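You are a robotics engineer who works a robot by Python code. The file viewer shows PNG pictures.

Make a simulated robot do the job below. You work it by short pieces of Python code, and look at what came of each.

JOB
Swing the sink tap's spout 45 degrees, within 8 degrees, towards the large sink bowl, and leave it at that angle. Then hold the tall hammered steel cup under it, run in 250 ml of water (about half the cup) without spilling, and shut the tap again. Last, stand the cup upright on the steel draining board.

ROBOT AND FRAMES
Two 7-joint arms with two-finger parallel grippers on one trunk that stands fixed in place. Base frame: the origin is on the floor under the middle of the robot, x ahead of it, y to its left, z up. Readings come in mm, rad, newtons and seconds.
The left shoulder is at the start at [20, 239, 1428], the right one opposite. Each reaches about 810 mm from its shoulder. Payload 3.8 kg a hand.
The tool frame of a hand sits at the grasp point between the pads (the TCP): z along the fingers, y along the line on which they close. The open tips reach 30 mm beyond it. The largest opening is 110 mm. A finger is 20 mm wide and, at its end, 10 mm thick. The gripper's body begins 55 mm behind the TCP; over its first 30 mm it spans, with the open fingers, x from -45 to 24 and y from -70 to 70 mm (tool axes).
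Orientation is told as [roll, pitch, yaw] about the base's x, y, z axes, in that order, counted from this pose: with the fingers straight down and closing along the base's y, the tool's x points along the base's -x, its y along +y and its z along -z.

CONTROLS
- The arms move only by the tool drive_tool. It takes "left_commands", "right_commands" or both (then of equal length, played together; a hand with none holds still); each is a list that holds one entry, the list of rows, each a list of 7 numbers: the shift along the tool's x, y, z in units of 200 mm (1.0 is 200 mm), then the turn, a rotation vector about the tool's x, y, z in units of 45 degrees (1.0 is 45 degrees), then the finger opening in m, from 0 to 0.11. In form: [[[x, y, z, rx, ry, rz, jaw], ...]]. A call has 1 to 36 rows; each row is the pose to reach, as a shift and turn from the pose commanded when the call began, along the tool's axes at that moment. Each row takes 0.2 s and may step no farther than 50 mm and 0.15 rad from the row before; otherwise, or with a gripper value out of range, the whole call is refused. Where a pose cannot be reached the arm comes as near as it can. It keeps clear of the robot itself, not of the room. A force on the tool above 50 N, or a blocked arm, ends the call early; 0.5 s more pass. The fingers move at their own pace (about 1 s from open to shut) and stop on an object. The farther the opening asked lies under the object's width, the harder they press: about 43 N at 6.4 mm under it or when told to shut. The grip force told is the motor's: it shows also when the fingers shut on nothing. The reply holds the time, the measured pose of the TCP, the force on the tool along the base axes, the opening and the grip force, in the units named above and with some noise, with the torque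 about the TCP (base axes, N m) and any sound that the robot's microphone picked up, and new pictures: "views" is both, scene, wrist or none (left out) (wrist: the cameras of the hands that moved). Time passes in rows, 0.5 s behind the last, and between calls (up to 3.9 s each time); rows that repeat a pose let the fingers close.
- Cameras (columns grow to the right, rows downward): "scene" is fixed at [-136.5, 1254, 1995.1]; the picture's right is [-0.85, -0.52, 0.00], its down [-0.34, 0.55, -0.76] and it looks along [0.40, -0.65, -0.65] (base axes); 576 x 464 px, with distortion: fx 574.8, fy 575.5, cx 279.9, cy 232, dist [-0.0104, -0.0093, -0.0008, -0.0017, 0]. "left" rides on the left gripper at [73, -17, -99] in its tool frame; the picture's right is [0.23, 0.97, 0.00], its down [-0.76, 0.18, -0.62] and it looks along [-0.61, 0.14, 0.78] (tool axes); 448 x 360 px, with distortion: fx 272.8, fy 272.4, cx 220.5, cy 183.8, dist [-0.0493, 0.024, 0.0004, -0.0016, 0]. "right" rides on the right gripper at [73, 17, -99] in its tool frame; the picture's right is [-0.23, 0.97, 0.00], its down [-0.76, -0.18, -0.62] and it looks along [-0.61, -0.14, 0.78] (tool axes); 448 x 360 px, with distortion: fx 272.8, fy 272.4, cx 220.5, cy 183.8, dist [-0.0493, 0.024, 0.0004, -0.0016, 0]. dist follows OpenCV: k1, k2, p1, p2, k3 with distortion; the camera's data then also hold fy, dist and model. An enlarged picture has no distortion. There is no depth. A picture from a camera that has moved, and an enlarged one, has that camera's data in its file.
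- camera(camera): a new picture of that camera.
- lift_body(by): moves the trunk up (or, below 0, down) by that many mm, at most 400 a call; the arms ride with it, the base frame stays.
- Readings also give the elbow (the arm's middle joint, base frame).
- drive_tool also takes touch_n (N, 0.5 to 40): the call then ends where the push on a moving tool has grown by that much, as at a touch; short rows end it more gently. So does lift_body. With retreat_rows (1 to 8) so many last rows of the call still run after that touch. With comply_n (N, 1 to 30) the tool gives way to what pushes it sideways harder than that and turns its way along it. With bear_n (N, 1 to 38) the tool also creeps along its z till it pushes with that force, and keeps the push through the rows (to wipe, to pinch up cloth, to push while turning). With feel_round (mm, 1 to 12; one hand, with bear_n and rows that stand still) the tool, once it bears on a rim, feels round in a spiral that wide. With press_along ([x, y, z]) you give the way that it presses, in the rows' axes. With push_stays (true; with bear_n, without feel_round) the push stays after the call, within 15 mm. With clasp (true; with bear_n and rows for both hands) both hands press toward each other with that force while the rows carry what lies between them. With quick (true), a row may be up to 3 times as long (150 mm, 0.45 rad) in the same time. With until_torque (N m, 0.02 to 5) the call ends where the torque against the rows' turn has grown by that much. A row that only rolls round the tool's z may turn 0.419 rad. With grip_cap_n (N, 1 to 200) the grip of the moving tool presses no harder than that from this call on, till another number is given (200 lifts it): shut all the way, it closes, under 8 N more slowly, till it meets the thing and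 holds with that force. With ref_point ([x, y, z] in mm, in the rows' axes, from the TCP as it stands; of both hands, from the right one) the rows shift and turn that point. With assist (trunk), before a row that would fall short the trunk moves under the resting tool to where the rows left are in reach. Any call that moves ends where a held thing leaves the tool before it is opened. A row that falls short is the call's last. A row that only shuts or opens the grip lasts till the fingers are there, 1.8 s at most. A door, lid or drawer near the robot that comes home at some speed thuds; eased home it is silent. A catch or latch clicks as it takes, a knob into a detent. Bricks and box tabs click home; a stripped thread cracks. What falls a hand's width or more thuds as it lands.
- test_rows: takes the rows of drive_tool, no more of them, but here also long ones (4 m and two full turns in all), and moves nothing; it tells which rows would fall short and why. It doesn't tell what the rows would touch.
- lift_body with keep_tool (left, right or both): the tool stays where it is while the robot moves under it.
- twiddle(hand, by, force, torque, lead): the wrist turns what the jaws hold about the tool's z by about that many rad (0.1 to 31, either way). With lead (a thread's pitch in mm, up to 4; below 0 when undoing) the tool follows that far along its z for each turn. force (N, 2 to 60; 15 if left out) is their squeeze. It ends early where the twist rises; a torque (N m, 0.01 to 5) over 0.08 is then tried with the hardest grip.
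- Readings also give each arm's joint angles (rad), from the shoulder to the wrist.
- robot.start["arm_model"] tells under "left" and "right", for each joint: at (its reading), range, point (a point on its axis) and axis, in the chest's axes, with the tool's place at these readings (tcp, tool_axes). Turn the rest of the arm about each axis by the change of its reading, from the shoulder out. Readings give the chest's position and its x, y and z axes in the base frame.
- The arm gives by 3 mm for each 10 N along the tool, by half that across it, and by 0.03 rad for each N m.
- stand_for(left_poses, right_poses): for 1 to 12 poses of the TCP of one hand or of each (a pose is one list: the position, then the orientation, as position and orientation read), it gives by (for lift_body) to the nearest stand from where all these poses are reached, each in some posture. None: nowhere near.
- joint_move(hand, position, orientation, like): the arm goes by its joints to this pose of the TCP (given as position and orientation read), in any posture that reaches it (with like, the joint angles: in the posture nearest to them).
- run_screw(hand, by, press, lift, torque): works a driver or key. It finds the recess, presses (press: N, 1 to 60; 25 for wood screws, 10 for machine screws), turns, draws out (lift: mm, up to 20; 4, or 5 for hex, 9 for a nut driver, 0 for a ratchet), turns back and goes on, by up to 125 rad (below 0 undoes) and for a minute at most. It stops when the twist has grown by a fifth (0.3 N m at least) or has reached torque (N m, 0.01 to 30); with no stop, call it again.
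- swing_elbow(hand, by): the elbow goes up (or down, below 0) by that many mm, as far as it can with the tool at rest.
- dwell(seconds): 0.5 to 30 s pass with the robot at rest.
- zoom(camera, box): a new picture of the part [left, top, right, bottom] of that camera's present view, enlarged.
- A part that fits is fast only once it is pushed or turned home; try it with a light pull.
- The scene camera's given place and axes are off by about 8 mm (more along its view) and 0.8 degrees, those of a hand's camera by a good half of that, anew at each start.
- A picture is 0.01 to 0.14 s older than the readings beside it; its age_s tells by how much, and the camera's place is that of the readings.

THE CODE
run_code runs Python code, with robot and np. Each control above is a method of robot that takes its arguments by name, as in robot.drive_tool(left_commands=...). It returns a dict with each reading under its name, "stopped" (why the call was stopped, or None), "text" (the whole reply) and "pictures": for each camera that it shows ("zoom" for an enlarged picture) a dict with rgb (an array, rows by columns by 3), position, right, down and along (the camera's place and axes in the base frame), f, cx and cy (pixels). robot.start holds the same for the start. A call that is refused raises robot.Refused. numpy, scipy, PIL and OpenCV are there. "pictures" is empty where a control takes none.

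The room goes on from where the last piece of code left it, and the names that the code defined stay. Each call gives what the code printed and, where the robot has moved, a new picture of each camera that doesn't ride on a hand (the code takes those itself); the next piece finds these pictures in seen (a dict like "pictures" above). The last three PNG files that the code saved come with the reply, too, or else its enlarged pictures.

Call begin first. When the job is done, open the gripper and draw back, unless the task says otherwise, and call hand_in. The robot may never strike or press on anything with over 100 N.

Request:
begin()

```text
The code runs in /workdir/runs/start0.
time_s: 0.0
left_position: [313.8, 328.1, 1535.9]
left_orientation: [-0.002, 0.0, 0.0]
left_contact_force: [-0.4, -1.6, 0.4]
left_moment: [0.0, -0.03, -0.01]
left_finger_gap: 110.2
left_grip_force: 0.0
left_joint angles: [-0.051, 2.32, 0.541, 1.82, -0.721, 1.726, -2.585]
left_elbow: [57.1, 467.2, 1655.6]
right_position: [358.1, 7.5, 1436.8]
right_orientation: [0.002, -0.001, 0.0]
right_contact_force: [0.0, 0.2, -0.1]
right_moment: [-0.02, 0.0, 0.01]
right_finger_gap: 110.0
right_grip_force: 0.0
right_joint angles: [1.904, 0.206, -1.332, 1.662, -1.206, 1.831, -1.597]
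right_elbow: [320.9, -276.0, 1540.8]
trunk travel left (down, up): [-525.0, 45.0]
chest position: [0.5, 1.0, 1428.1]
chest axes: [[1.0, 0.0, 0.0], [0.0, 1.0, 0.0], [0.0, 0.0, 1.0]]
at 0 s; pictures: scene
```

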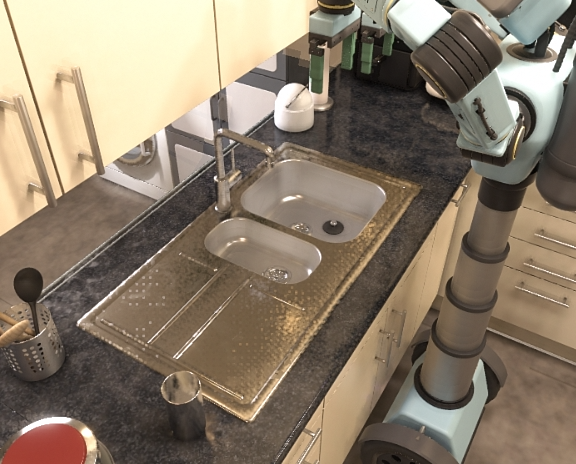

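```python
from PIL import Image
import cv2
print(robot.start.keys())
print(robot.start['arm_model'])
def sv(p,name,s=1):
    im=Image.fromarray(p['rgb'])
    if s!=1: im=im.resize((int(im.width*s),int(im.height*s)),Image.LANCZOS)
    im.save(name)
print({k:v for k,v in robot.start['pictures']['scene'].items() if k!='rgb'})
z1=robot.zoom(camera='scene',box=[180,100,320,230]); 
print(z1.keys(), z1['pictures'].keys(),z1['pictures']['zoom']['rgb'].shape)
sv(z1['pictures']['zoom'],'z1.png')
l=robot.camera(camera='left'); r=robot.camera(camera='right')
sv(l['pictures']['left'],'l.png',2); sv(r['pictures']['right'],'r.png',2)
print(l['text'])
```

```text
dict_keys(['stopped', 'text', 'time_s', 'left_position', 'left_orientation', 'left_contact_force', 'left_moment', 'left_finger_gap', 'left_grip_force', 'left_joint angles', 'left_elbow', 'right_position', 'right_orientation', 'right_contact_force', 'right_moment', 'right_finger_gap', 'right_grip_force', 'right_joint angles', 'right_elbow', 'trunk travel left (down, up)', 'chest position', 'chest axes', 'pictures', 'arm_model'])
{'left': {'at': [-0.04992, 2.31989, 0.54192, 1.8209, -0.72152, 1.727, -2.58518], 'range': [[-1.15192, 2.96706], [-0.40143, 2.56563], [-2.56563, 2.56563], [0.03491, 2.51327], [-2.86234, 2.86234], [-2.00713, 2.00713], [-3.00197, 3.00197]], 'point': [[20.0, 169.8, 0.0], [20.0, 238.8, 0.0], [23.3, 309.6, 65.8], [56.8, 464.5, 229.2], [144.1, 433.3, 265.9], [313.8, 327.7, 297.4], [313.9, 327.7, 242.4]], 'axis': [[0.0, -1.0, 0.0], [0.9988, 0.0, -0.0499], [-0.034, -0.7323, -0.6801], [0.4838, 0.5834, -0.6524], [-0.8389, 0.5216, -0.1557], [0.528, 0.8492, 0.0001], [-0.0002, 0.0001, 1.0]], 'slides': [False, False, False, False, False, False, False], 'tcp': [313.9, 327.7, 107.4], 'tool_axes': [[-1.0, -0.0001, -0.0002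], [-0.0001, 1.0, -0.0001], [0.0002, -0.0001, -1.0]]}, 'right': {'at': [1.90415, 0.2056, -1.33169, 1.66208, -1.2055, 1.8312, -1.5968], 'range': [[-1.15192, 2.96706], [-0.40143, 2.56563], [-2.56563, 2.56563], [0.03491, 2.51327], [-2.86234, 2.86234], [-2.00713, 2.00713], [-3.00197, 3.00197]], 'point': [[20.0, -169.8, 0.0], [20.0, -238.8, 0.0], [109.5, -258.6, 31.0], [321.5, -276.5, 111.8], [351.4, -188.0, 146.6], [356.5, 7.4, 198.9], [356.5, 7.5, 143.9]], 'axis': [[0.0, -1.0, 0.0], [0.3273, 0.0, -0.9449], [0.925, -0.2042, 0.3204], [-0.3637, -0.2318, 0.9022], [0.0252, 0.9657, 0.2583], [-0.9997, 0.0262, -0.0003], [0.0003, 0.0009, -1.0]], 'slides': [False, False, False, False, False, False, False], 'tcp': [356.6, 7.6, 8.9], 'tool_axes': [[-1.0, 0.0003, -0.0003], [0.0003, 1.0, 0.0009], [0.0003, 0.0009, -1.0]]}}
{'position': array([-136.5, 1254. , 1995.1]), 'right': array([-0.8526, -0.5226,  0.    ]), 'down': array([-0.3395,  0.5539, -0.7602]), 'along': array([ 0.3972, -0.6481, -0.6497]), 'f': 574.8, 'cx': 279.9, 'cy': 232.0, 'fy': 575.5, 'dist': array([-0.0104, -0.0093, -0.0008, -0.0017,  0.    ]), 'model': 'radial', 'age_s': 0.084}
dict_keys(['stopped', 'text', '3.55 times; it has an f, cx and cy of its own', 'pictures']) dict_keys(['zoom']) (461, 576, 3)
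taken
at 0 s; pictures: z1.png, l.png, r.png
```

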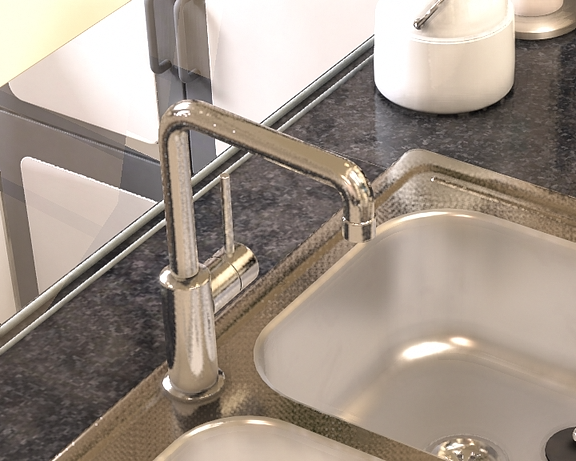

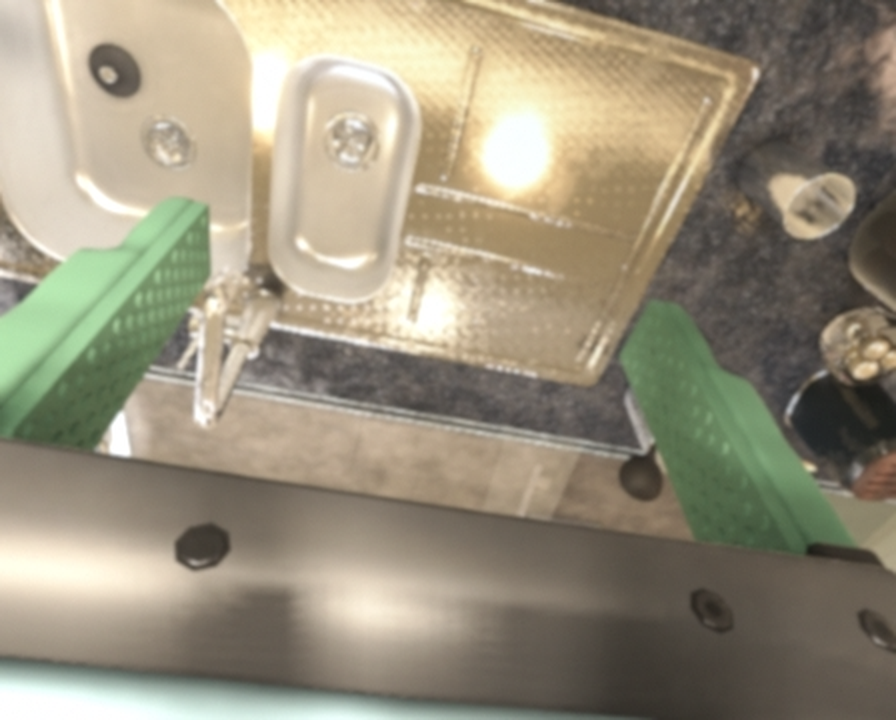

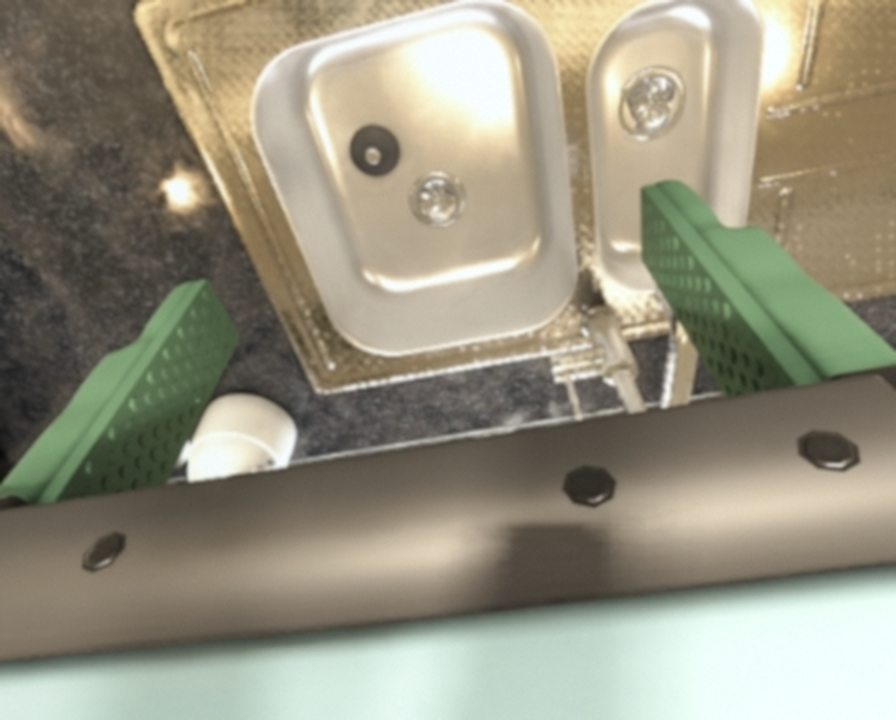

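```python
from scipy.spatial.transform import Rotation as Rot
def K(p): return np.array([[p['f'],0,p['cx']],[0,p.get('fy',p['f']),p['cy']],[0,0,1.]])
def D(p): 
    d=p.get('dist',None)
    return np.zeros(5) if d is None else np.array(d,float)
def RC(p): return np.array([p['right'],p['down'],p['along']],float)
def ray(p,u,v):
    x=cv2.undistortPoints(np.array([[[u,v]]],float),K(p),D(p))[0,0]
    d=RC(p).T@np.array([x[0],x[1],1.]); return np.array(p['position'],float),d/np.linalg.norm(d)
def proj(p,X):
    X=np.atleast_2d(np.array(X,float)); c=(X-np.array(p['position']))@RC(p).T
    return cv2.projectPoints(c,np.zeros(3),np.zeros(3),K(p),D(p))[0][:,0]
def onz(p,u,v,z):
    o,d=ray(p,u,v); return o+d*(z-o[2])/d[2]
def tri(*obs):
    A=np.zeros((3,3));b=np.zeros(3);rs=[]
    for p,u,v in obs:
        o,d=ray(p,u,v);M=np.eye(3)-np.outer(d,d);A+=M;b+=M@o;rs.append((o,M))
    X=np.linalg.solve(A,b); return X.round(1),[round(float(np.linalg.norm(M@(X-o))),1) for o,M in rs]
S0=robot.start['pictures']['scene']; L0=l['pictures']['left']; R0=r['pictures']['right']; Z1=z1['pictures']['zoom']
print('big drain',tri((S0,301,229),(L0,84,71),(R0,219,99.5)))
print('small drain',tri((S0,277,274),(L0,176,70),(R0,326,51)))
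print('plug',tri((S0,333,226),(L0,56,36.5),(R0,186.5,78)))
print('corner near left',tri((S0,249,421),(L0,379,32)))
print('corner far left',tri((S0,77,324),(L0,296,192)))
print('corner far right',tri((S0,286,143),(R0,159,196)))
print('corner near right',tri((S0,422,185),(R0,68,1)))
print('tap top',tri((Z1,180,110),(L0,103,210)))
print('cup top',tri((S0,181,387),(L0,410,103)))
z2=robot.zoom(camera='scene',box=[130,350,240,450]); sv(z2['pictures']['zoom'],'z2.png')
z3=robot.zoom(camera='left',box=[60,120,170,220]); sv(z3['pictures']['zoom'],'z3.png')
sv(S0,'s.png',2)
```

```text
big drain (array([582.4, -51.4, 740.3]), [4.0, 4.2, 3.9])
small drain (array([493.4, 241.1, 817.1]), [1.7, 3.8, 2.7])
plug (array([ 500.1, -128.7,  734. ]), [3.6, 4.4, 4.7])
corner near left (array([266.8, 717. , 892.6]), [2.6, 2.6])
corner far left (array([789.9, 716.3, 890.4]), [3.4, 3.4])
corner far right (array([ 787.9, -291.4,  885.1]), [4.0, 4.0])
corner near right (array([ 260.5, -274.2,  903.8]), [0.1, 0.1])
tap top (array([ 747.8,  137.6, 1161.9]), [2.0, 2.0])
cup top (array([ 372.9,  794.1, 1033.5]), [0.5, 0.5])
at 0 s; pictures: z2.png, z3.png, s.png
```

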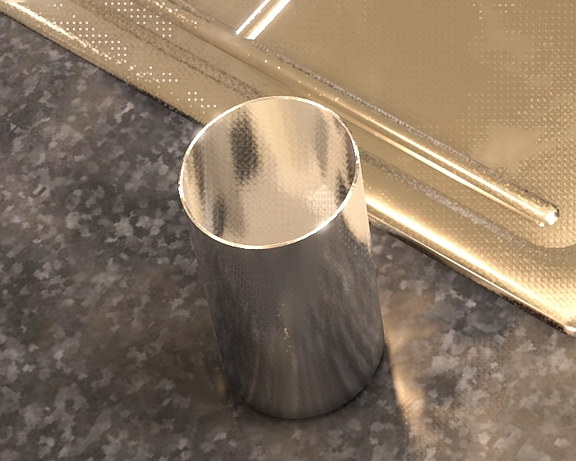

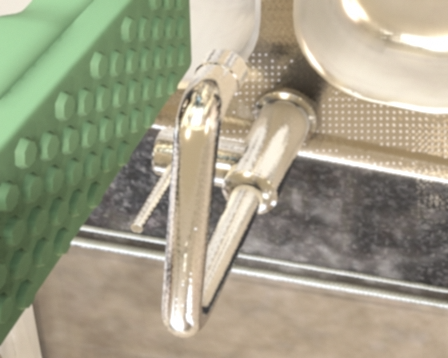

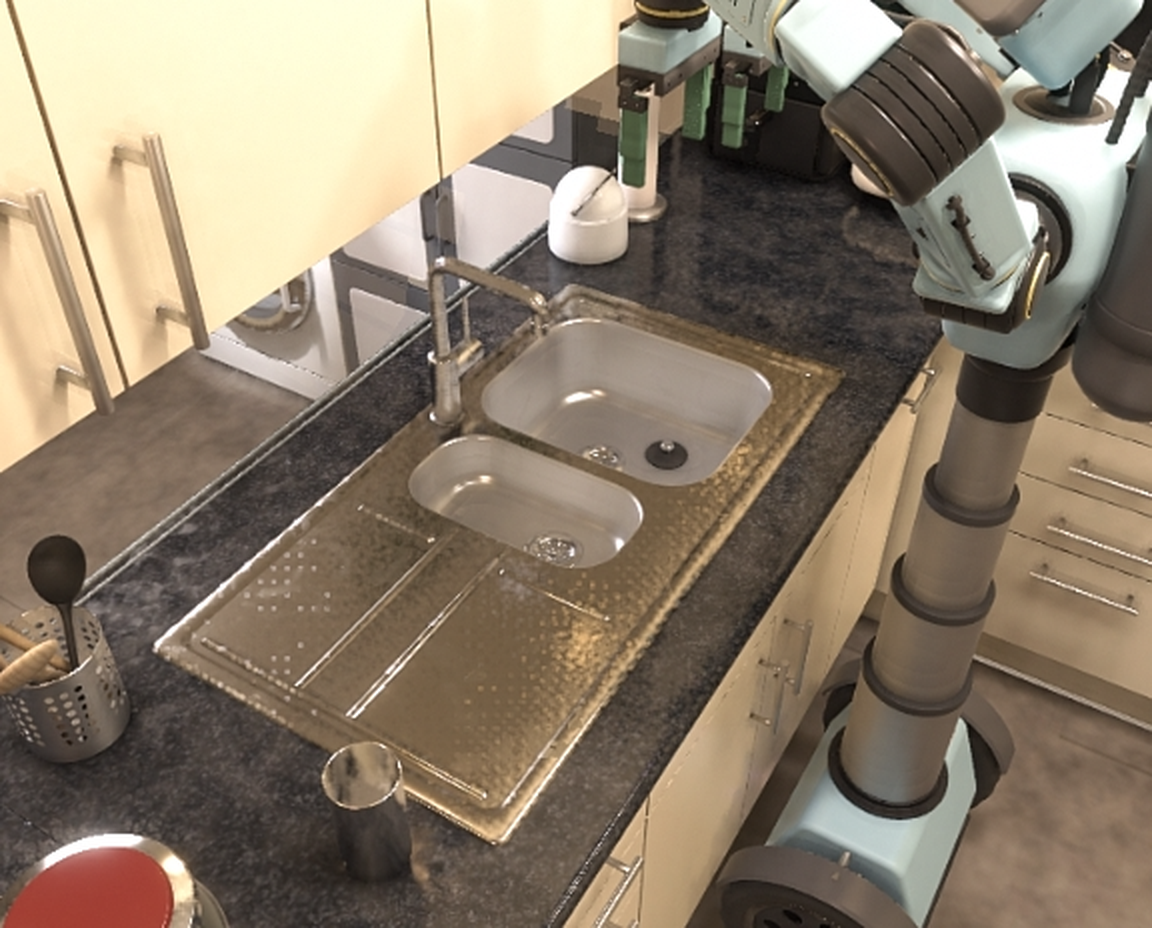

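```python
Z2=z2['pictures']['zoom'];Z3=z3['pictures']['zoom']
print('base',tri((Z1,194,383),(Z3,286,112)))
print('lever tip',tri((Z1,226,175),(Z3,136,229)))
print('outlet',tri((Z1,358,235),(Z3,231,62)))
print('bend',tri((Z1,352,172),(Z3,200,98)))
print('bend0',tri((Z1,180,113),(Z3,184,322)))
print('body top',tri((Z1,186,275),(Z3,250,190)))
# wall line
for uv in [(50,292),(150,207),(270,117)]: print('wall',onz(S0,*uv,895))
for uv in [(280,464),(400,265),(470,165)]: print('front',onz(S0,*uv,895))
# cabinet edge
for uv in [(0,235),(100,175),(220,90),(310,32)]:
    o,d=ray(S0,*uv); print([ (o+d*(x-o[0])/d[0]).round() for x in (500,550,600)])
for u,v in [(271,172),(180,185),(361,160)]: print(onz(Z2,u,v,1033))
print(onz(Z2,300,418,895))
z4=robot.zoom(camera='right',box=[260,130,360,220]); Z4=z4['pictures']['zoom']; sv(Z4,'z4.png',1.5)
z5=robot.zoom(camera='scene',box=[200,140,270,215]); Z5=z5['pictures']['zoom']; sv(Z5,'z5.png',1.5)
```

```text
base (array([756.5, 136.2, 881. ]), [0.8, 0.8])
lever tip (array([ 757.9,   71.4, 1063.9]), [3.9, 3.9])
outlet (array([ 568.1,  156.8, 1115.5]), [0.0, 0.0])
bend (array([ 569.2,  154.6, 1166.7]), [5.2, 5.2])
bend0 (array([ 748.2,  138.1, 1160.1]), [2.9, 2.9])
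body top (array([756.1, 137. , 999.1]), [2.2, 2.2])
wall [923.84992842 678.88376627 895.        ]
wall [941.77705364 265.5850499  895.        ]
wall [ 923.49684483 -402.98763379  895.        ]
front [161.84437837 766.17890068 895.        ]
front [179.62221597 102.68880224 895.        ]
front [ 165.3775267  -483.29892532  895.        ]
[array([ 500.,  947., 1482.]), array([ 550.,  923., 1441.]), array([ 600.,  899., 1401.])]
[array([ 500.,  762., 1471.]), array([ 550.,  723., 1430.]), array([ 600.,  684., 1388.])]
[array([ 500.,  438., 1479.]), array([ 550.,  374., 1438.]), array([ 600.,  310., 1398.])]
[array([ 500.,   79., 1474.]), array([ 550.,  -13., 1433.]), array([ 600., -105., 1392.])]
[ 371.60120675  794.35456726 1033.        ]
[ 400.4447413   819.60074306 1033.        ]
[ 342.56156717  769.51117553 1033.        ]
[351.29547559 823.16050131 895.        ]
at 0 s; pictures: z4.png, z5.png
```

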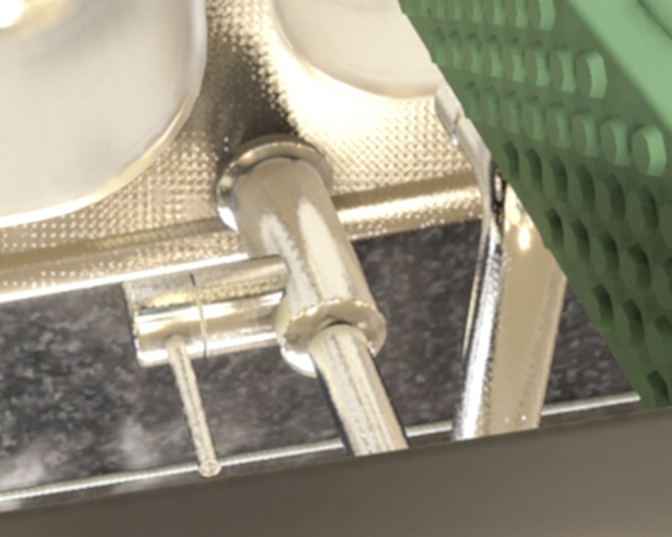

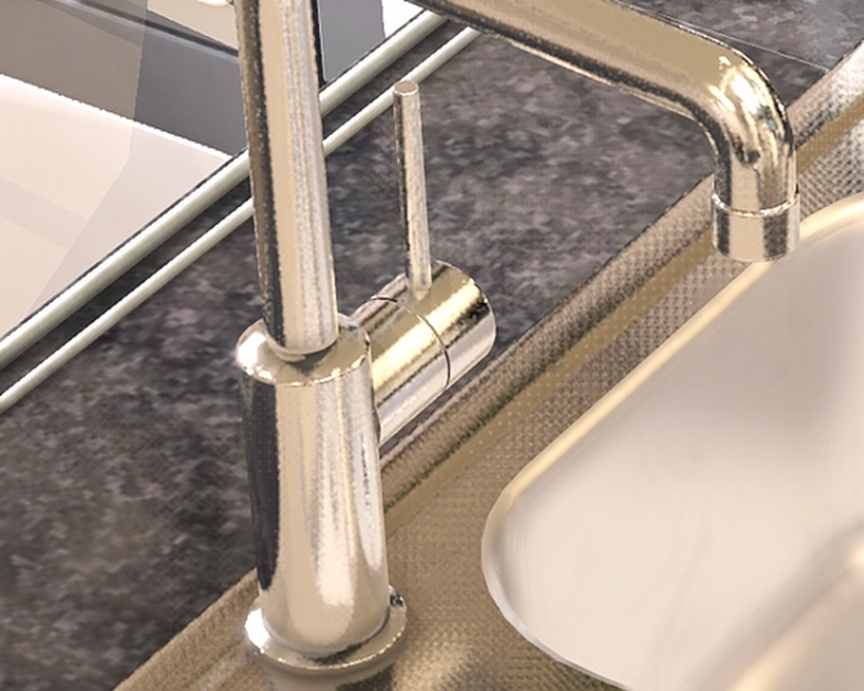

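```python
Rb=np.diag([-1.,1,-1])
def R_of(rpy): return Rot.from_euler('xyz',rpy).as_matrix()@Rb
def rpy_of(R): return Rot.from_matrix(R@Rb.T).as_euler('xyz')
ST=dict(robot.start)
JAW={'left':0.11,'right':0.11}
def upd(r):
    for k,v in r.items():
        if k not in('pictures','text','stopped'): ST[k]=v
    return r
def pose(h): return np.array(ST[h+'_position'],float),R_of(ST[h+'_orientation'])
def brief(r,hs=('left','right')):
    for h in hs:
        if h+'_position' in r: print(h,r[h+'_position'],np.degrees(r[h+'_orientation']).round(1),'F',r[h+'_contact_force'],'M',r[h+'_moment'],'gap',r[h+'_finger_gap'],'g',r[h+'_grip_force'],'elb',r.get(h+'_elbow'),'q',r.get(h+'_joint angles'))
    print('t',r.get('time_s'),'stopped',r['stopped'],'chest',r.get('chest position'))
def row(p0,R0,p,R,jaw):
    return [*(R0.T@(np.array(p,float)-p0)/200),*(Rot.from_matrix(R0.T@R).as_rotvec()/(np.pi/4)),jaw]
def interp(p0,R0,p,R,step=30,astep=0.11,n=None,ease=True):
    p=np.array(p,float); rv=Rot.from_matrix(R0.T@R).as_rotvec()
    if n is None: n=int(max(1,np.ceil(np.linalg.norm(p-p0)/step),np.ceil(np.linalg.norm(rv)/astep)))
    ts=np.arange(1,n+1)/n
    return [(p0+(p-p0)*t,R0@Rot.from_rotvec(rv*t).as_matrix()) for t in ts]
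def rows_to(h,p=None,R=None,jaw=None,step=30,astep=0.11,n=None,hold=0):
    p0,R0=pose(h)
    if p is None:p=p0
    if R is None:R=R0
    if jaw is None: jaw=JAW[h]
    rs=[row(p0,R0,a,b,jaw) for a,b in interp(p0,R0,p,R,step,astep,n)]
    return [[float(x) for x in a] for a in rs+[rs[-1]]*hold]
def mv(h,p=None,R=None,jaw=None,step=30,astep=0.11,n=None,hold=0,quiet=False,**kw):
    rs=rows_to(h,p,R,jaw,step,astep,n,hold)
    if jaw is not None: JAW[h]=jaw
    r=upd(robot.drive_tool(**{h+'_commands':[rs]},**kw))
    if not quiet: brief(r,(h,))
    return r
def tst(h,p=None,R=None,**k):
    r=robot.test_rows(**{h+'_commands':[rows_to(h,p,R,**k)]}); print(r['text']); return r
def cam(c,name=None,s=2):
    p=robot.camera(camera=c)['pictures'][c]
    if name: sv(p,name,s)
    return p
def zm(c,box,name=None,s=1):
    p=robot.zoom(camera=c,box=[int(b) for b in box])['pictures']['zoom']
    if name: sv(p,name,s)
    return p
def zat(c,pic,X,half,name=None,s=1):
    u,v=proj(pic,X)[0]; H,W=pic['rgb'].shape[:2]; hv=half*H/W
    u=np.clip(u,half,W-half); v=np.clip(v,hv,H-hv)
    return zm(c,[u-half,v-hv,u+half,v+hv],name,s)
tst('left',[340,300,1400],R_of(np.radians([0,-25,0])))
r=mv('left',[340,300,1400],R_of(np.radians([0,-25,0])))
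print(r['text'])
L1=cam('left','l.png')
```

```text
every row is in reach
left [340.3, 299.4, 1400.0] [  0.2 -25.    0.1] F [-0.2, -0.7, -0.9] M [0.01, 0.0, 0.02] gap 110.2 g 0.1 elb [47.9, 508.7, 1605.5] q [-0.01, 2.117, 0.374, 2.381, -1.314, 1.136, -2.164]
t 1.5 stopped None chest [0.4, 1.0, 1428.1]
time_s: 1.5
left_position: [340.3, 299.4, 1400.0]
left_orientation: [0.004, -0.436, 0.001]
left_contact_force: [-0.2, -0.7, -0.9]
left_moment: [0.01, 0.0, 0.02]
left_finger_gap: 110.2
left_grip_force: 0.1
left_joint angles: [-0.01, 2.117, 0.374, 2.381, -1.314, 1.136, -2.164]
left_elbow: [47.9, 508.7, 1605.5]
right_position: [358.0, 7.5, 1436.9]
right_orientation: [0.002, -0.001, 0.0]
right_contact_force: [0.4, -0.9, 0.2]
right_moment: [-0.05, 0.01, 0.02]
right_finger_gap: 110.0
right_grip_force: 0.0
right_joint angles: [1.904, 0.206, -1.332, 1.662, -1.206, 1.831, -1.597]
right_elbow: [320.9, -276.0, 1540.8]
left joints allow a turn about the tool's z of: [0.873, -5.411]
trunk travel left (down, up): [-525.0, 45.0]
chest position: [0.4, 1.0, 1428.1]
chest axes: [[1.0, 0.0, 0.0], [0.0, 1.0, 0.0], [0.0, 0.0, 1.0]]
at 2 s; pictures: scene, l.png
```

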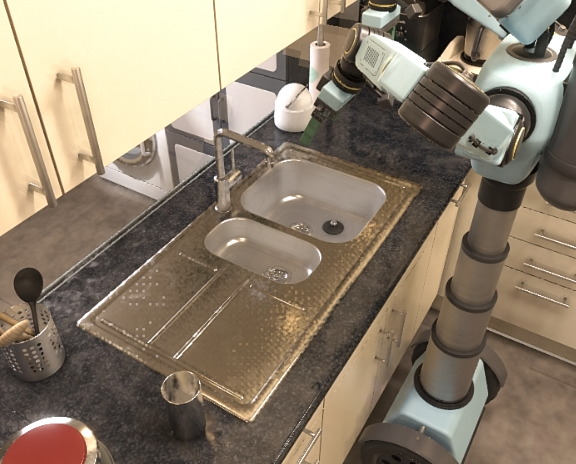

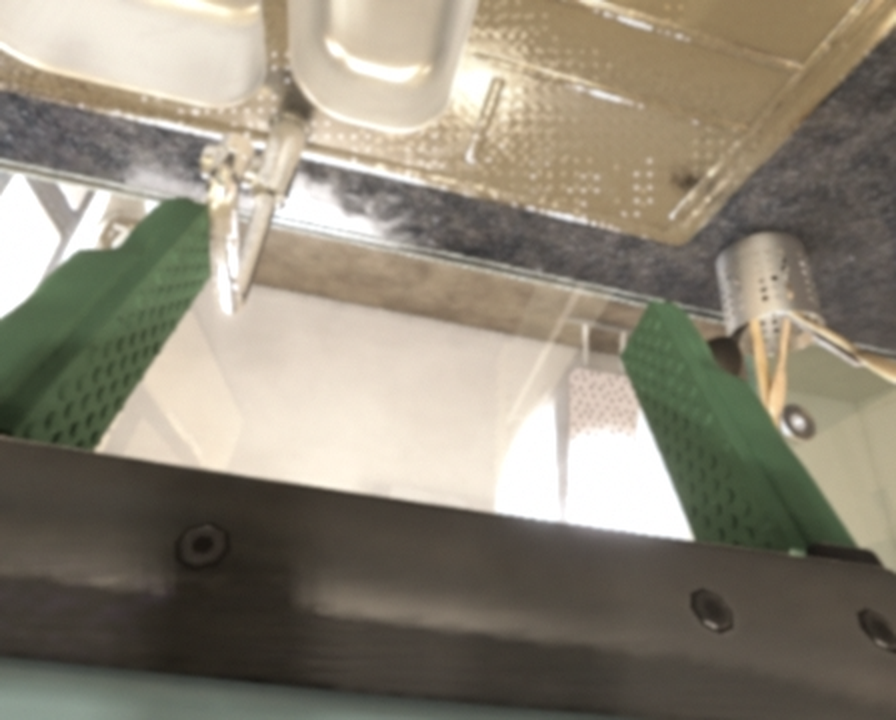

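```python
r=upd(robot.lift_body(by=-150)); brief(r)
tst('right',[420,-60,1230],R_of(np.radians([0,-15,20])))
r=mv('right',[420,-60,1230],R_of(np.radians([0,-15,20])))
R1=cam('right','r.png')
L2=cam('left','l.png')
```

```text
left [341.6, 299.9, 1251.3] [  0.2 -25.    0.1] F [1.1, -0.4, -0.6] M [-0.01, -0.01, -0.01] gap 110.2 g 0.0 elb [49.2, 508.0, 1458.2] q [-0.007, 2.122, 0.361, 2.382, -1.314, 1.126, -2.164]
right [357.0, 7.8, 1287.6] [ 0.1 -0.1  0. ] F [0.5, -0.4, 0.5] M [0.0, 0.05, 0.01] gap 110.0 g 0.0 elb [320.3, -273.3, 1389.1] q [1.899, 0.206, -1.332, 1.667, -1.21, 1.829, -1.595]
t 3.9 stopped None chest [0.2, 0.6, 1280.8]
every row is in reach
right [418.3, -59.2, 1228.3] [ -0.1 -15.   20.1] F [-0.2, 0.1, 0.0] M [-0.01, -0.03, 0.0] gap 110.0 g 0.0 elb [308.9, -362.1, 1353.9] q [1.812, 0.483, -1.424, 1.894, -1.517, 1.623, -2.068]
t 5.3 stopped None chest [0.3, 0.9, 1277.2]
at 5 s; pictures: scene, r.png, l.png
```

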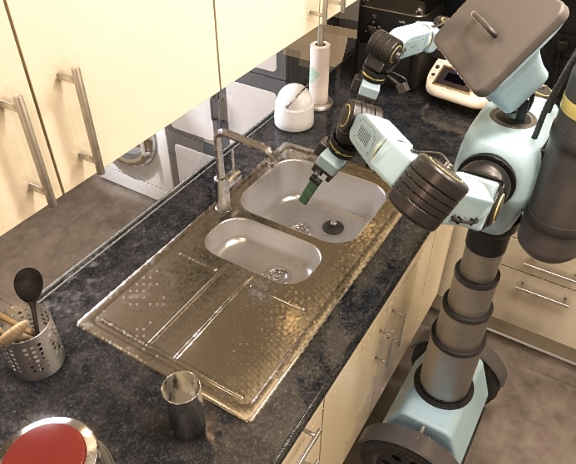

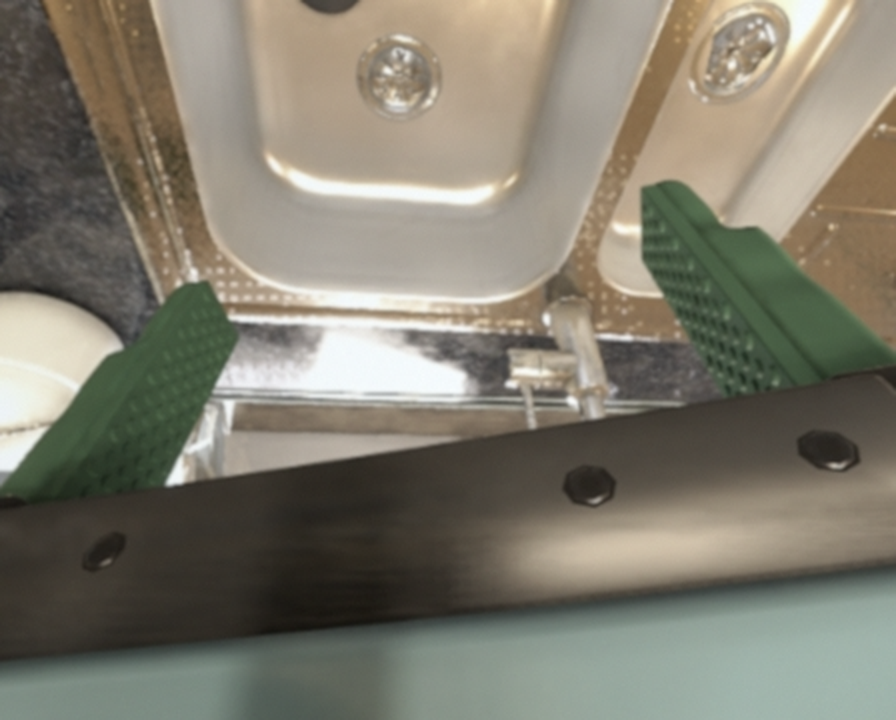

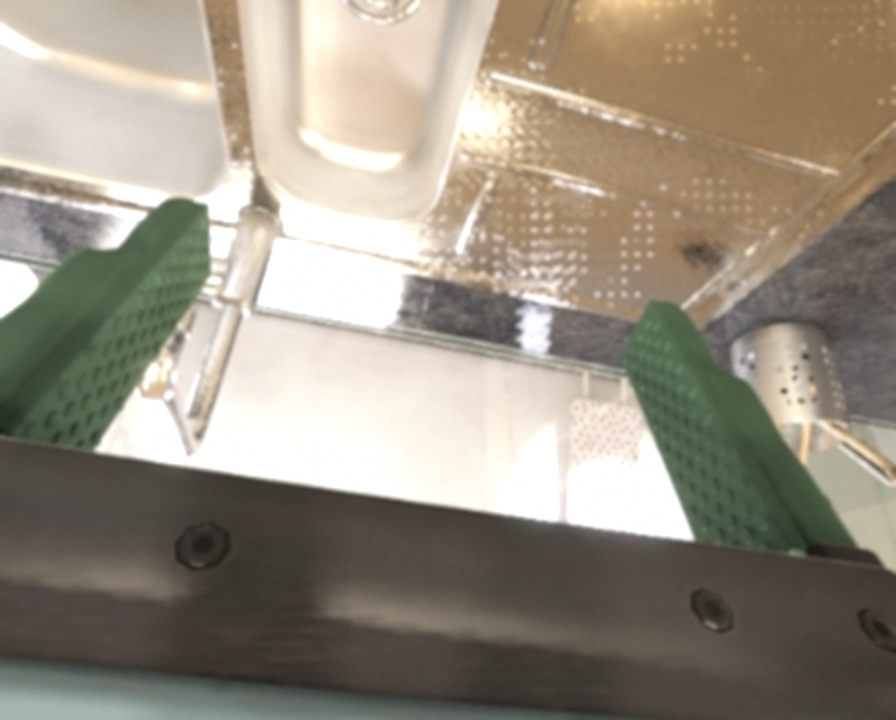

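```python
r=mv('right',[480,-90,1200],R_of(np.radians([0,-52,48])))
r=mv('left',[470,310,1220],R_of(np.radians([0,-48,-42])))
R2=cam('right');L3=cam('left')
R2z=zat('right',R2,[690,130,1060],95,'r.png',2)
L3z=zat('left',L3,[690,130,1060],95,'l.png',2)
```

```text
right [481.4, -91.4, 1201.0] [ -0.2 -52.   48.4] F [-1.2, 1.0, 0.3] M [-0.02, 0.03, -0.01] gap 110.0 g 0.1 elb [248.9, -467.4, 1274.1] q [1.538, 0.873, -1.384, 2.08, -1.892, 0.885, -2.66]
t 7.2 stopped None chest [0.7, 0.0, 1275.2]
left [442.6, 306.9, 1226.6] [ -1.6 -43.1 -32.4] F [0.7, -0.2, 0.9] M [0.01, 0.04, 0.01] gap 110.2 g 0.1 elb [83.1, 545.3, 1351.9] q [-0.452, 1.84, 0.627, 2.107, -1.351, 0.831, -3.014]
t 9.1 stopped None chest [-1.1, -1.0, 1273.2]
at 9 s; pictures: scene, r.png, l.png
```

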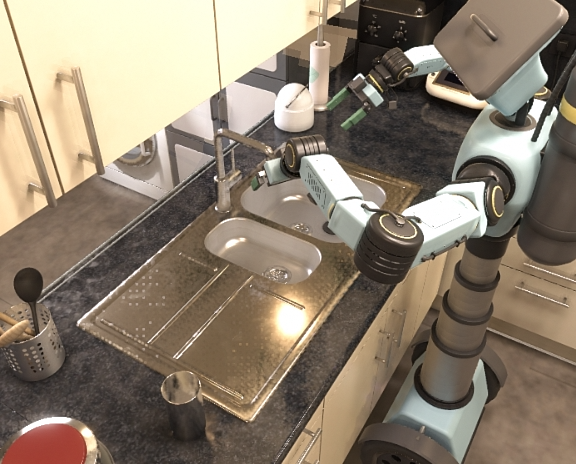

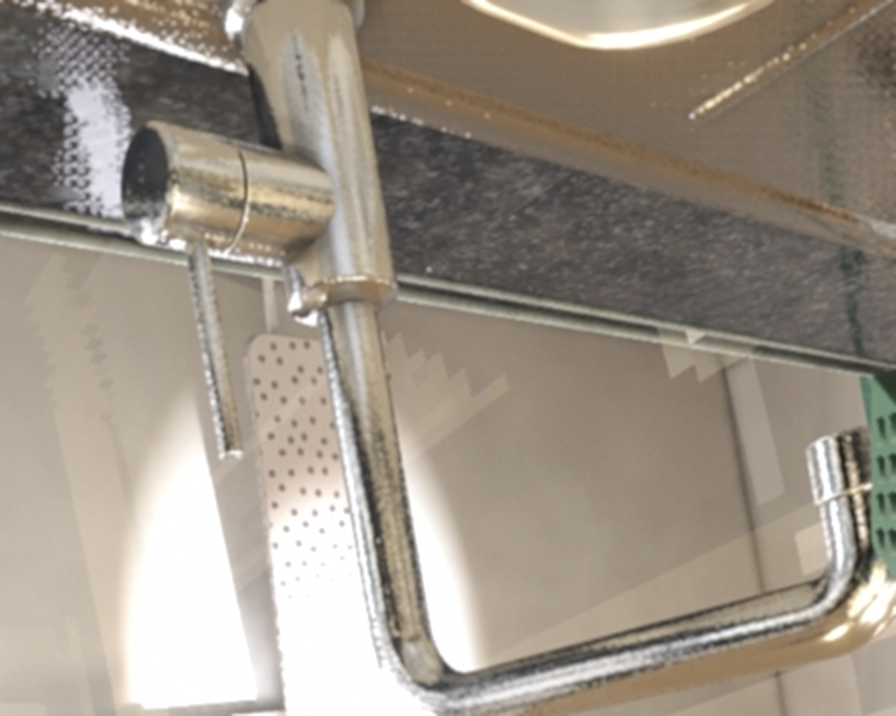

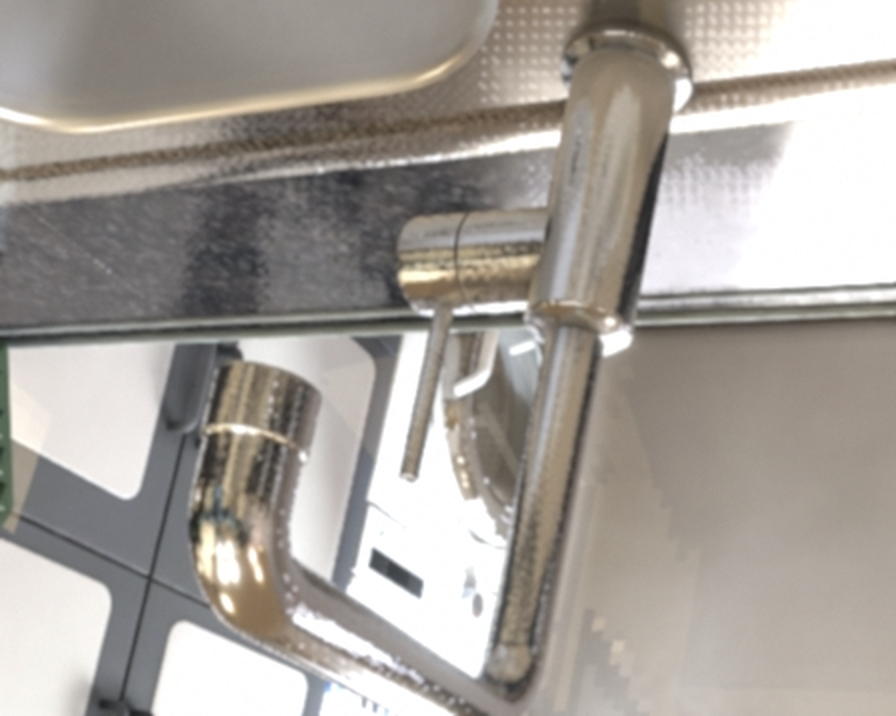

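```python
def h2(p,u,v,s=2): return (p,(u+.5)/s-.5,(v+.5)/s-.5)
print('lever tip',tri(h2(R2z,231,455),h2(L3z,409,477)))
print('lever tip4',tri(h2(R2z,231,455),h2(L3z,409,477),(Z3,136,229),h2(Z4,209,468,1.5)))
print('lever root',tri(h2(R2z,197,243),h2(L3z,443,305)))
print('body top',tri(h2(R2z,346,298),h2(L3z,579,327)))
print('base',tri(h2(L3z,626,66),h2(Z4,275,185,1.5),(Z3,286,112)))
r=mv('right',[455,-90,1200],R_of(np.radians([0,-55,58])))
R3=cam('right')
R3z=zat('right',R3,[650,150,1090],105,'r.png',2)
print({k:v for k,v in R3z.items() if k!='rgb'})
```

```text
lever tip (array([ 753.4,   78.5, 1073.4]), [1.9, 1.9])
lever tip4 (array([ 752.1,   78.7, 1074.4]), [2.6, 1.6, 3.6, 3.6])
lever root (array([751.6,  79. , 997.1]), [1.6, 1.6])
body top (array([ 752.6,  143.9, 1008.9]), [2.1, 2.1])
base (array([744.4, 145.4, 901.8]), [2.8, 2.5, 4.6])
right [458.0, -90.0, 1199.6] [  0.6 -55.   57.4] F [-0.8, -0.9, 0.2] M [0.01, 0.01, 0.01] gap 110.0 g 0.0 elb [235.0, -479.1, 1260.6] q [1.496, 0.937, -1.361, 2.112, -1.714, 0.777, -2.913]
t 10.0 stopped None chest [-0.9, -0.8, 1273.4]
{'position': array([ 377.9, -184.7, 1194.9]), 'right': array([-0.7546,  0.6271,  0.1931]), 'down': array([ 0.1175, -0.1603,  0.98  ]), 'along': array([0.6455, 0.7623, 0.0473]), 'f': 569.1, 'cx': 245.7, 'cy': 349.4, 'age_s': 0.097}
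at 10 s; pictures: scene, r.png
```

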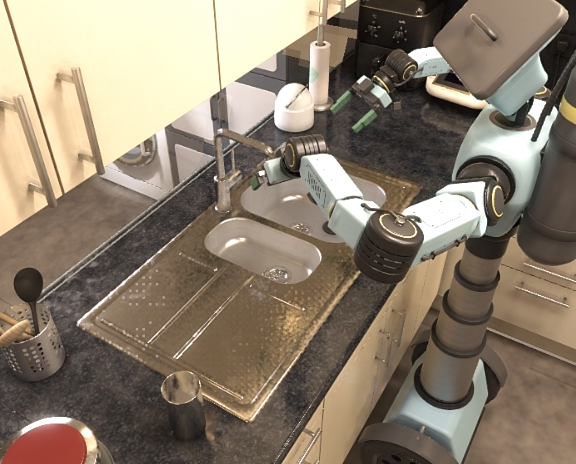

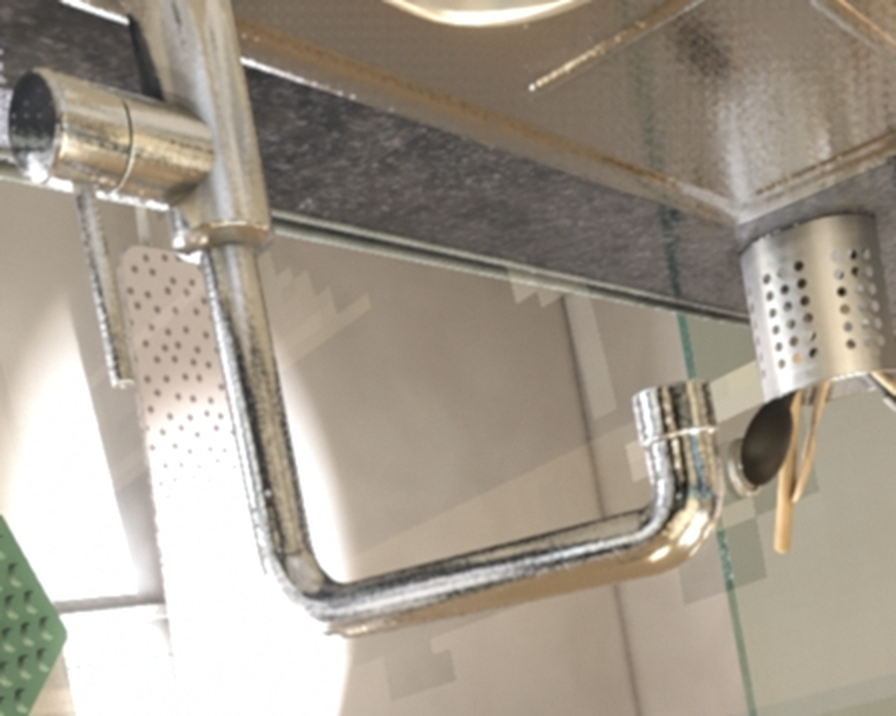

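```python
print('ring',tri(h2(R3z,678,438),h2(L3z,257,447)))
print('outlet',tri(h2(R3z,672,390),h2(L3z,270,385)))
print('outlet+Z3',tri(h2(R3z,672,390),h2(L3z,270,385),(Z3,231,62)))
print('lever tip',tri(h2(R3z,122,382),h2(L3z,409,477)))
print('body top',tri(h2(R3z,222,240),h2(L3z,579,327)))
print('corner',tri(h2(R3z,308,590),h2(L3z,508,680)))
for nm,uv in [('hor mid',(490,572)),('hor top',(490,603)),('hor bot',(484,545))]:
    o,d=ray(*h2(R3z,*uv)); print(nm,o+d*(150-o[1])/d[1])
for nm,uv in [('colL',(225,380)),('colR',(283,380)),('cart ctr',(32,126)),('cart top',(42,184)),('cart bot',(36,68))]:
    o,d=ray(*h2(R3z,*uv)); print(nm,o+d*(752-o[0])/d[0])
AM=robot.start['arm_model']
def fk(h,q,chest=(0,0,0),pts=False):
    m=AM[h];R=np.eye(3);t=np.zeros(3);P=[]
    for i in range(7):
        p=np.array(m['point'][i]);a=np.array(m['axis'][i]);a=a/np.linalg.norm(a)
        P.append(R@p+t+chest)
        Ri=Rot.from_rotvec(a*(q[i]-m['at'][i])).as_matrix()
        t=R@(p-Ri@p)+t;R=R@Ri
    T=R@np.array(m['tcp'])+t+chest; Rt=R@np.array(m['tool_axes']).T
    return (T,Rt,np.array(P)) if pts else (T,Rt)
for h in('left','right'):
    T,Rt,P=fk(h,ST[h+'_joint angles'],np.array(ST['chest position']),True); print(T,np.degrees(rpy_of(Rt)),ST[h+'_position'],P.round())
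```

```text
ring (array([ 566.9,  157.5, 1141.8]), [2.6, 2.6])
outlet (array([ 566. ,  157.8, 1125.8]), [2.5, 2.5])
outlet+Z3 (array([ 564.7,  158.6, 1125.3]), [1.9, 3.5, 2.4])
lever tip (array([ 753.4,   78.3, 1072. ]), [3.2, 3.2])
body top (array([ 754.5,  142.8, 1007. ]), [2.8, 2.8])
corner (array([ 746.8,  145.1, 1157.8]), [1.0, 1.0])
hor mid [ 650.07269221  150.         1167.99762289]
hor top [ 652.98874429  150.         1179.37595824]
hor bot [ 650.41033945  150.         1157.59823195]
colL [ 752.          128.14619928 1065.58532903]
colR [ 752.          160.08130438 1063.8658637 ]
cart ctr [752.          62.81520163 974.80199292]
cart top [752.          61.87677314 996.33332441]
cart bot [752.          69.63462205 951.7676556 ]
[ 441.95240436  306.26963971 1226.81660491] [ -1.58139472 -43.06100941 -32.23079021] [442.7, 306.9, 1226.4] [[  19.  169. 1273.]
 [  19.  238. 1273.]
 [  30.  331. 1297.]
 [  85.  544. 1355.]
 [ 177.  507. 1364.]
 [ 335.  380. 1366.]
 [ 366.  359. 1325.]]
[ 456.01445462  -90.28052781 1200.36576372] [  0.63523806 -54.93676229  57.50550627] [458.0, -90.0, 1199.6] [[  19. -171. 1273.]
 [  19. -240. 1273.]
 [  76. -318. 1269.]
 [ 233. -482. 1264.]
 [ 297. -407. 1279.]
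 [ 374. -223. 1309.]
 [ 398. -184. 1278.]]
at 10 s; pictures: none, as the robot has not moved
```

```python
def Rh(yaw,pit=0,roll=0):
    y,p=np.radians([yaw,pit])
    z=np.array([np.cos(p)*np.cos(y),np.cos(p)*np.sin(y),-np.sin(p)]);x=np.array([np.sin(p)*np.cos(y),np.sin(p)*np.sin(y),np.cos(p)])
    return np.c_[x,np.cross(z,x),z]@Rot.from_euler('z',roll,degrees=True).as_matrix()
from scipy.optimize import least_squares
def ik(h,p,R,q0,chest,w=1.0):
    rg=np.array(AM[h]['range']); q0=np.clip(q0,rg[:,0]+.06,rg[:,1]-.06)
    def f(q):
        T,Rt=fk(h,q,np.array(chest,float)); return np.r_[T-p,300*Rot.from_matrix(Rt@R.T).as_rotvec(),w*(q-q0)]
    s=least_squares(f,q0,bounds=(rg[:,0]+.05,rg[:,1]-.05))
    T,Rt,P=fk(h,s.x,np.array(chest,float),True)
    return s.x.round(2),round(float(np.linalg.norm(s.fun[:6])),1),P[3].round()
ch=[0,0,1220]
qr=np.array(ST['right_joint angles']);qr[6]+=np.pi
ql=np.array(ST['left_joint angles']);ql[6]+=np.pi
for nm,h,p,R,q in [('spout0','right',[555,154,1138],Rh(20),qr),('spout1','right',[603,19,1138],Rh(20),qr),
  ('cupfill','right',[611,22,1030],Rh(45,25),qr),('lever','left',[737,91,1058],Rh(-40),ql),('lever','left',[737,91,1058],Rh(-30),ql),
  ('pick','left',[372,794,950],Rh(58,15),ql),('pick','left',[372,794,950],Rh(40,15),ql),('hoL','left',[430,50,1050],Rh(-60,15),ql),('hoR','right',[430,50,1105],Rh(60,25),qr),('place','left',[430,540,950],Rh(30,15),ql)]:
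    print(nm,ik(h,np.array(p,float),R,q,ch))
print(robot.stand_for(left_poses=[[737,91,1058,*rpy_of(Rh(-40))]],right_poses=[[611,22,1030,*rpy_of(Rh(45,25))]])['text'])
```

```text
spout0 (array([ 2.09, -0.35, -2.41,  1.52, -2.81,  1.14,  2.51]), 5.2, array([ 288., -109., 1347.]))
spout1 (array([ 0.48, -0.35, -0.14,  1.66, -2.81,  0.63, -0.51]), 48.0, array([ 186., -124.,  967.]))
cupfill (array([ 1.16,  0.39, -1.3 ,  1.46, -2.35,  0.54,  0.44]), 0.0, array([ 306., -336., 1105.]))
lever (array([-1.1 ,  2.52,  0.65,  1.62, -1.13, -0.48, -0.02]), 152.8, array([ 273.,  413., 1322.]))
lever (array([-1.1 ,  2.52,  0.67,  1.67, -0.77, -0.51, -0.34]), 152.7, array([ 273.,  413., 1322.]))
pick (array([ 1.07,  0.25,  1.82,  1.33, -2.81,  0.66, -1.6 ]), 7.0, array([ 284.,  348., 1067.]))
pick (array([-0.14,  0.75,  0.67,  1.28, -2.5 ,  0.35,  0.02]), 0.0, array([ 13., 472., 996.]))
hoL (array([-1.1 ,  2.52,  0.57,  2.19, -1.02, -0.6 , -0.45]), 9.5, array([ 273.,  415., 1320.]))
hoR (array([ 1.2 ,  0.56, -1.28,  2.12, -2.37,  0.8 ,  0.62]), 0.0, array([ 291., -387., 1122.]))
place (array([ 0.15, -0.09,  0.82,  1.96, -2.81,  0.77, -0.48]), 0.1, array([ 87., 233., 903.]))
solution.py:74: UserWarning: Gimbal lock detected. Setting third angle to zero since it is not possible to uniquely determine all angles.
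by: -200.0
at 10 s; pictures: scene
```

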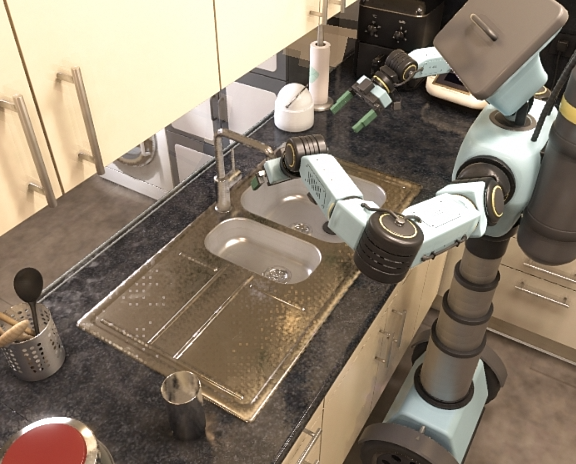

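```python
import warnings; warnings.filterwarnings('ignore')
rng=np.random.default_rng(0)
def iks(h,p,R,chest,n=14):
    rg=np.array(AM[h]['range']);out=[]
    sg=1 if h=='left' else -1
    for i in range(n):
        q0=np.array([rng.uniform(0.6,1.8),rng.uniform(0,1),sg*rng.uniform(0.5,2),1.2,rng.uniform(-2.5,2.5),rng.uniform(-1,1),rng.uniform(-2.5,2.5)])
        q,e,el=ik(h,np.array(p,float),R,q0,chest,0.5)
        if e<2: out.append((q,el))
    out.sort(key=lambda a:-a[1][2])
    return out
import time;t0=time.time()
ch=[0,0,1200]
for nm,h,p,R in [('spout0','right',[555,154,1138],Rh(35,5)),('lever','left',[737,91,1058],Rh(-38,3)),('pick','left',[372,794,955],Rh(55,15)),('hoL','left',[430,50,1050],Rh(-60,15)),('cupfill','right',[611,22,1030],Rh(45,25))]:
    print(nm)
    for q,el in iks(h,p,R,ch,8): print('  ',q,el)
print(time.time()-t0)
```

```text
spout0
   [ 1.66  0.09 -1.82  1.59 -0.   -0.86 -1.33] [ 343. -240. 1223.]
   [ 1.45  0.12 -1.56  1.59 -0.01 -0.86 -1.64] [ 341. -248. 1160.]
   [ 1.14  0.06 -1.21  1.59 -0.03 -0.86 -2.08] [ 319. -231. 1075.]
lever
   [ 1.66 -0.35  2.43  0.91 -0.37 -1.05  0.97] [ 330.  146. 1207.]
   [ 1.3   0.38 -1.48  0.91  0.49  0.17 -2.26] [ 320.  331. 1121.]
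   [ 1.02 -0.35  0.72  0.91 -2.49  0.95 -1.4 ] [ 295.  146. 1057.]
   [ 1.02 -0.35  0.72  0.91  0.65 -0.95  1.74] [ 295.  146. 1057.]
   [ 1.02 -0.35  0.72  0.91  0.65 -0.95  1.74] [ 295.  146. 1057.]
   [ 1.    0.22 -0.66  0.91  1.69 -0.37  2.13] [ 301.  292. 1048.]
   [ 0.98 -0.3   0.55  0.91  0.76 -0.9   1.81] [ 293.  160. 1045.]
   [ 0.92  0.04 -0.21  0.91 -1.85  0.59 -1.05] [ 294.  245. 1027.]
pick
   [ 1.86  0.72  2.52  1.4   0.   -0.87  0.44] [ 249.  464. 1242.]
   [ 1.49  0.42  2.16  1.4   0.13 -0.84  1.05] [ 303.  392. 1162.]
   [ 1.37  0.35  2.04  1.4   0.16 -0.82  1.24] [ 305.  375. 1129.]
   [ 0.78  0.25  1.45  1.4   0.21 -0.7   2.14] [237. 347. 985.]
hoL
   [ 0.76  0.85 -0.98  2.2   0.93 -0.5  -2.95] [ 192.  464. 1043.]
   [ 0.35  0.43 -0.4   2.2   1.03 -0.98  2.87] [147. 364. 930.]
   [ 0.29  0.3  -0.3   2.2  -2.13  1.11 -0.36] [137. 326. 911.]
   [ 0.23 -0.35  0.11  2.2   0.78 -1.67  2.34] [119. 131. 911.]
   [ 0.22 -0.18  0.    2.2   0.87 -1.53  2.47] [119. 182. 897.]
cupfill
   [ 1.96  0.13 -2.52  1.48 -0.62 -0.33 -0.24] [ 327. -263. 1301.]
   [ 1.58  0.4  -1.87  1.48  0.57 -0.31 -2.  ] [ 328. -337. 1195.]
   [ 1.57  0.4  -1.86  1.48  0.59 -0.31 -2.03] [ 328. -338. 1193.]
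   [ 1.55  0.41 -1.82  1.48 -2.52  0.33  1.05] [ 327. -340. 1186.]
   [ 0.91  0.25 -0.84  1.48 -2.38  0.81  0.07] [ 283. -297. 1021.]
   [ 0.75  0.06 -0.52  1.48  0.65 -0.98  2.95] [ 260. -242.  982.]
   [ 0.75  0.06 -0.52  1.48  0.65 -0.98  2.95] [ 260. -242.  982.]
   [ 0.64 -0.35 -0.03  1.48  0.38 -1.21  2.51] [ 224. -127.  975.]
5.642825365066528
at 10 s; pictures: none, as the robot has not moved
```

```python
def preview(h,q1,n=8):
    q0=np.array(ST[h+'_joint angles'])
    for t in np.linspace(0,1,n+1):
        T,Rt,P=fk(h,q0+(np.array(q1)-q0)*t,np.array(ST['chest position']),True)
        print('  tcp',T.round(),'wrist',P[5].round(),'elb',P[3].round())
ch=ST['chest position']
qL,e,el=ik('left',np.array([330,600,1200.]),Rh(25,35),np.array([1.0,1.2,-1.3,2.0,0,-.5,-1.6]),ch);print(qL,e,el);preview('left',qL)
qR,e,el=ik('right',np.array([450,-30,1180.]),Rh(40,10),np.array([1.45,0.4,-1.55,2,0,-.8,-1.6]),ch);print(qR,e,el);preview('right',qR)
print(onz(S0,50,450,1000),onz(S0,50,450,1100),onz(S0,98,445,1000),onz(S0,98,445,1100))
```

```text
[ 0.51  2.33 -0.97  2.17  0.67 -0.3  -1.59] 0.0 [ -65.  489. 1460.]
  tcp [ 442.  306. 1227.] wrist [ 335.  380. 1366.] elb [  85.  544. 1355.]
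  tcp [ 430.  284. 1221.] wrist [ 335.  381. 1354.] elb [  82.  539. 1374.]
  tcp [ 426.  278. 1222.] wrist [ 332.  389. 1344.] elb [  74.  533. 1394.]
  tcp [ 430.  291. 1227.] wrist [ 323.  405. 1336.] elb [  61.  528. 1412.]
  tcp [ 437.  325. 1231.] wrist [ 309.  426. 1329.] elb [  44.  521. 1428.]
  tcp [ 439.  379. 1234.] wrist [ 289.  452. 1325.] elb [  22.  514. 1442.]
  tcp [ 427.  450. 1231.] wrist [ 263.  480. 1321.] elb [  -5.  507. 1452.]
  tcp [ 392.  528. 1220.] wrist [ 229.  508. 1316.] elb [ -34.  498. 1459.]
  tcp [ 330.  599. 1200.] wrist [ 188.  534. 1309.] elb [ -66.  489. 1460.]
[ 1.43  0.78 -1.64  2.3  -0.01 -0.84 -1.65] 0.0 [ 266. -446. 1235.]
  tcp [ 456.  -90. 1200.] wrist [ 374. -223. 1309.] elb [ 233. -482. 1264.]
  tcp [ 423.  -50. 1213.] wrist [ 369. -211. 1296.] elb [ 238. -478. 1260.]
  tcp [ 399.  -21. 1233.] wrist [ 362. -201. 1283.] elb [ 242. -473. 1257.]
  tcp [ 390.   -5. 1254.] wrist [ 355. -191. 1270.] elb [ 247. -469. 1254.]
  tcp [ 393.    3. 1269.] wrist [ 347. -181. 1258.] elb [ 251. -464. 1250.]
  tcp [ 408.    2. 1271.] wrist [ 338. -172. 1246.] elb [ 255. -460. 1247.]
  tcp [ 427.   -4. 1257.] wrist [ 328. -164. 1235.] elb [ 259. -455. 1243.]
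  tcp [ 444.  -15. 1226.] wrist [ 318. -157. 1224.] elb [ 263. -450. 1240.]
  tcp [ 452.  -31. 1181.] wrist [ 308. -150. 1214.] elb [ 266. -445. 1236.]
[ 509.84915771 1012.3105012  1000.        ] [ 444.89597133 1036.59846209 1100.        ] [ 441.51286054  958.34394685 1000.        ] [ 383.42695354  988.055137   1100.        ]
at 10 s; pictures: none, as the robot has not moved
```

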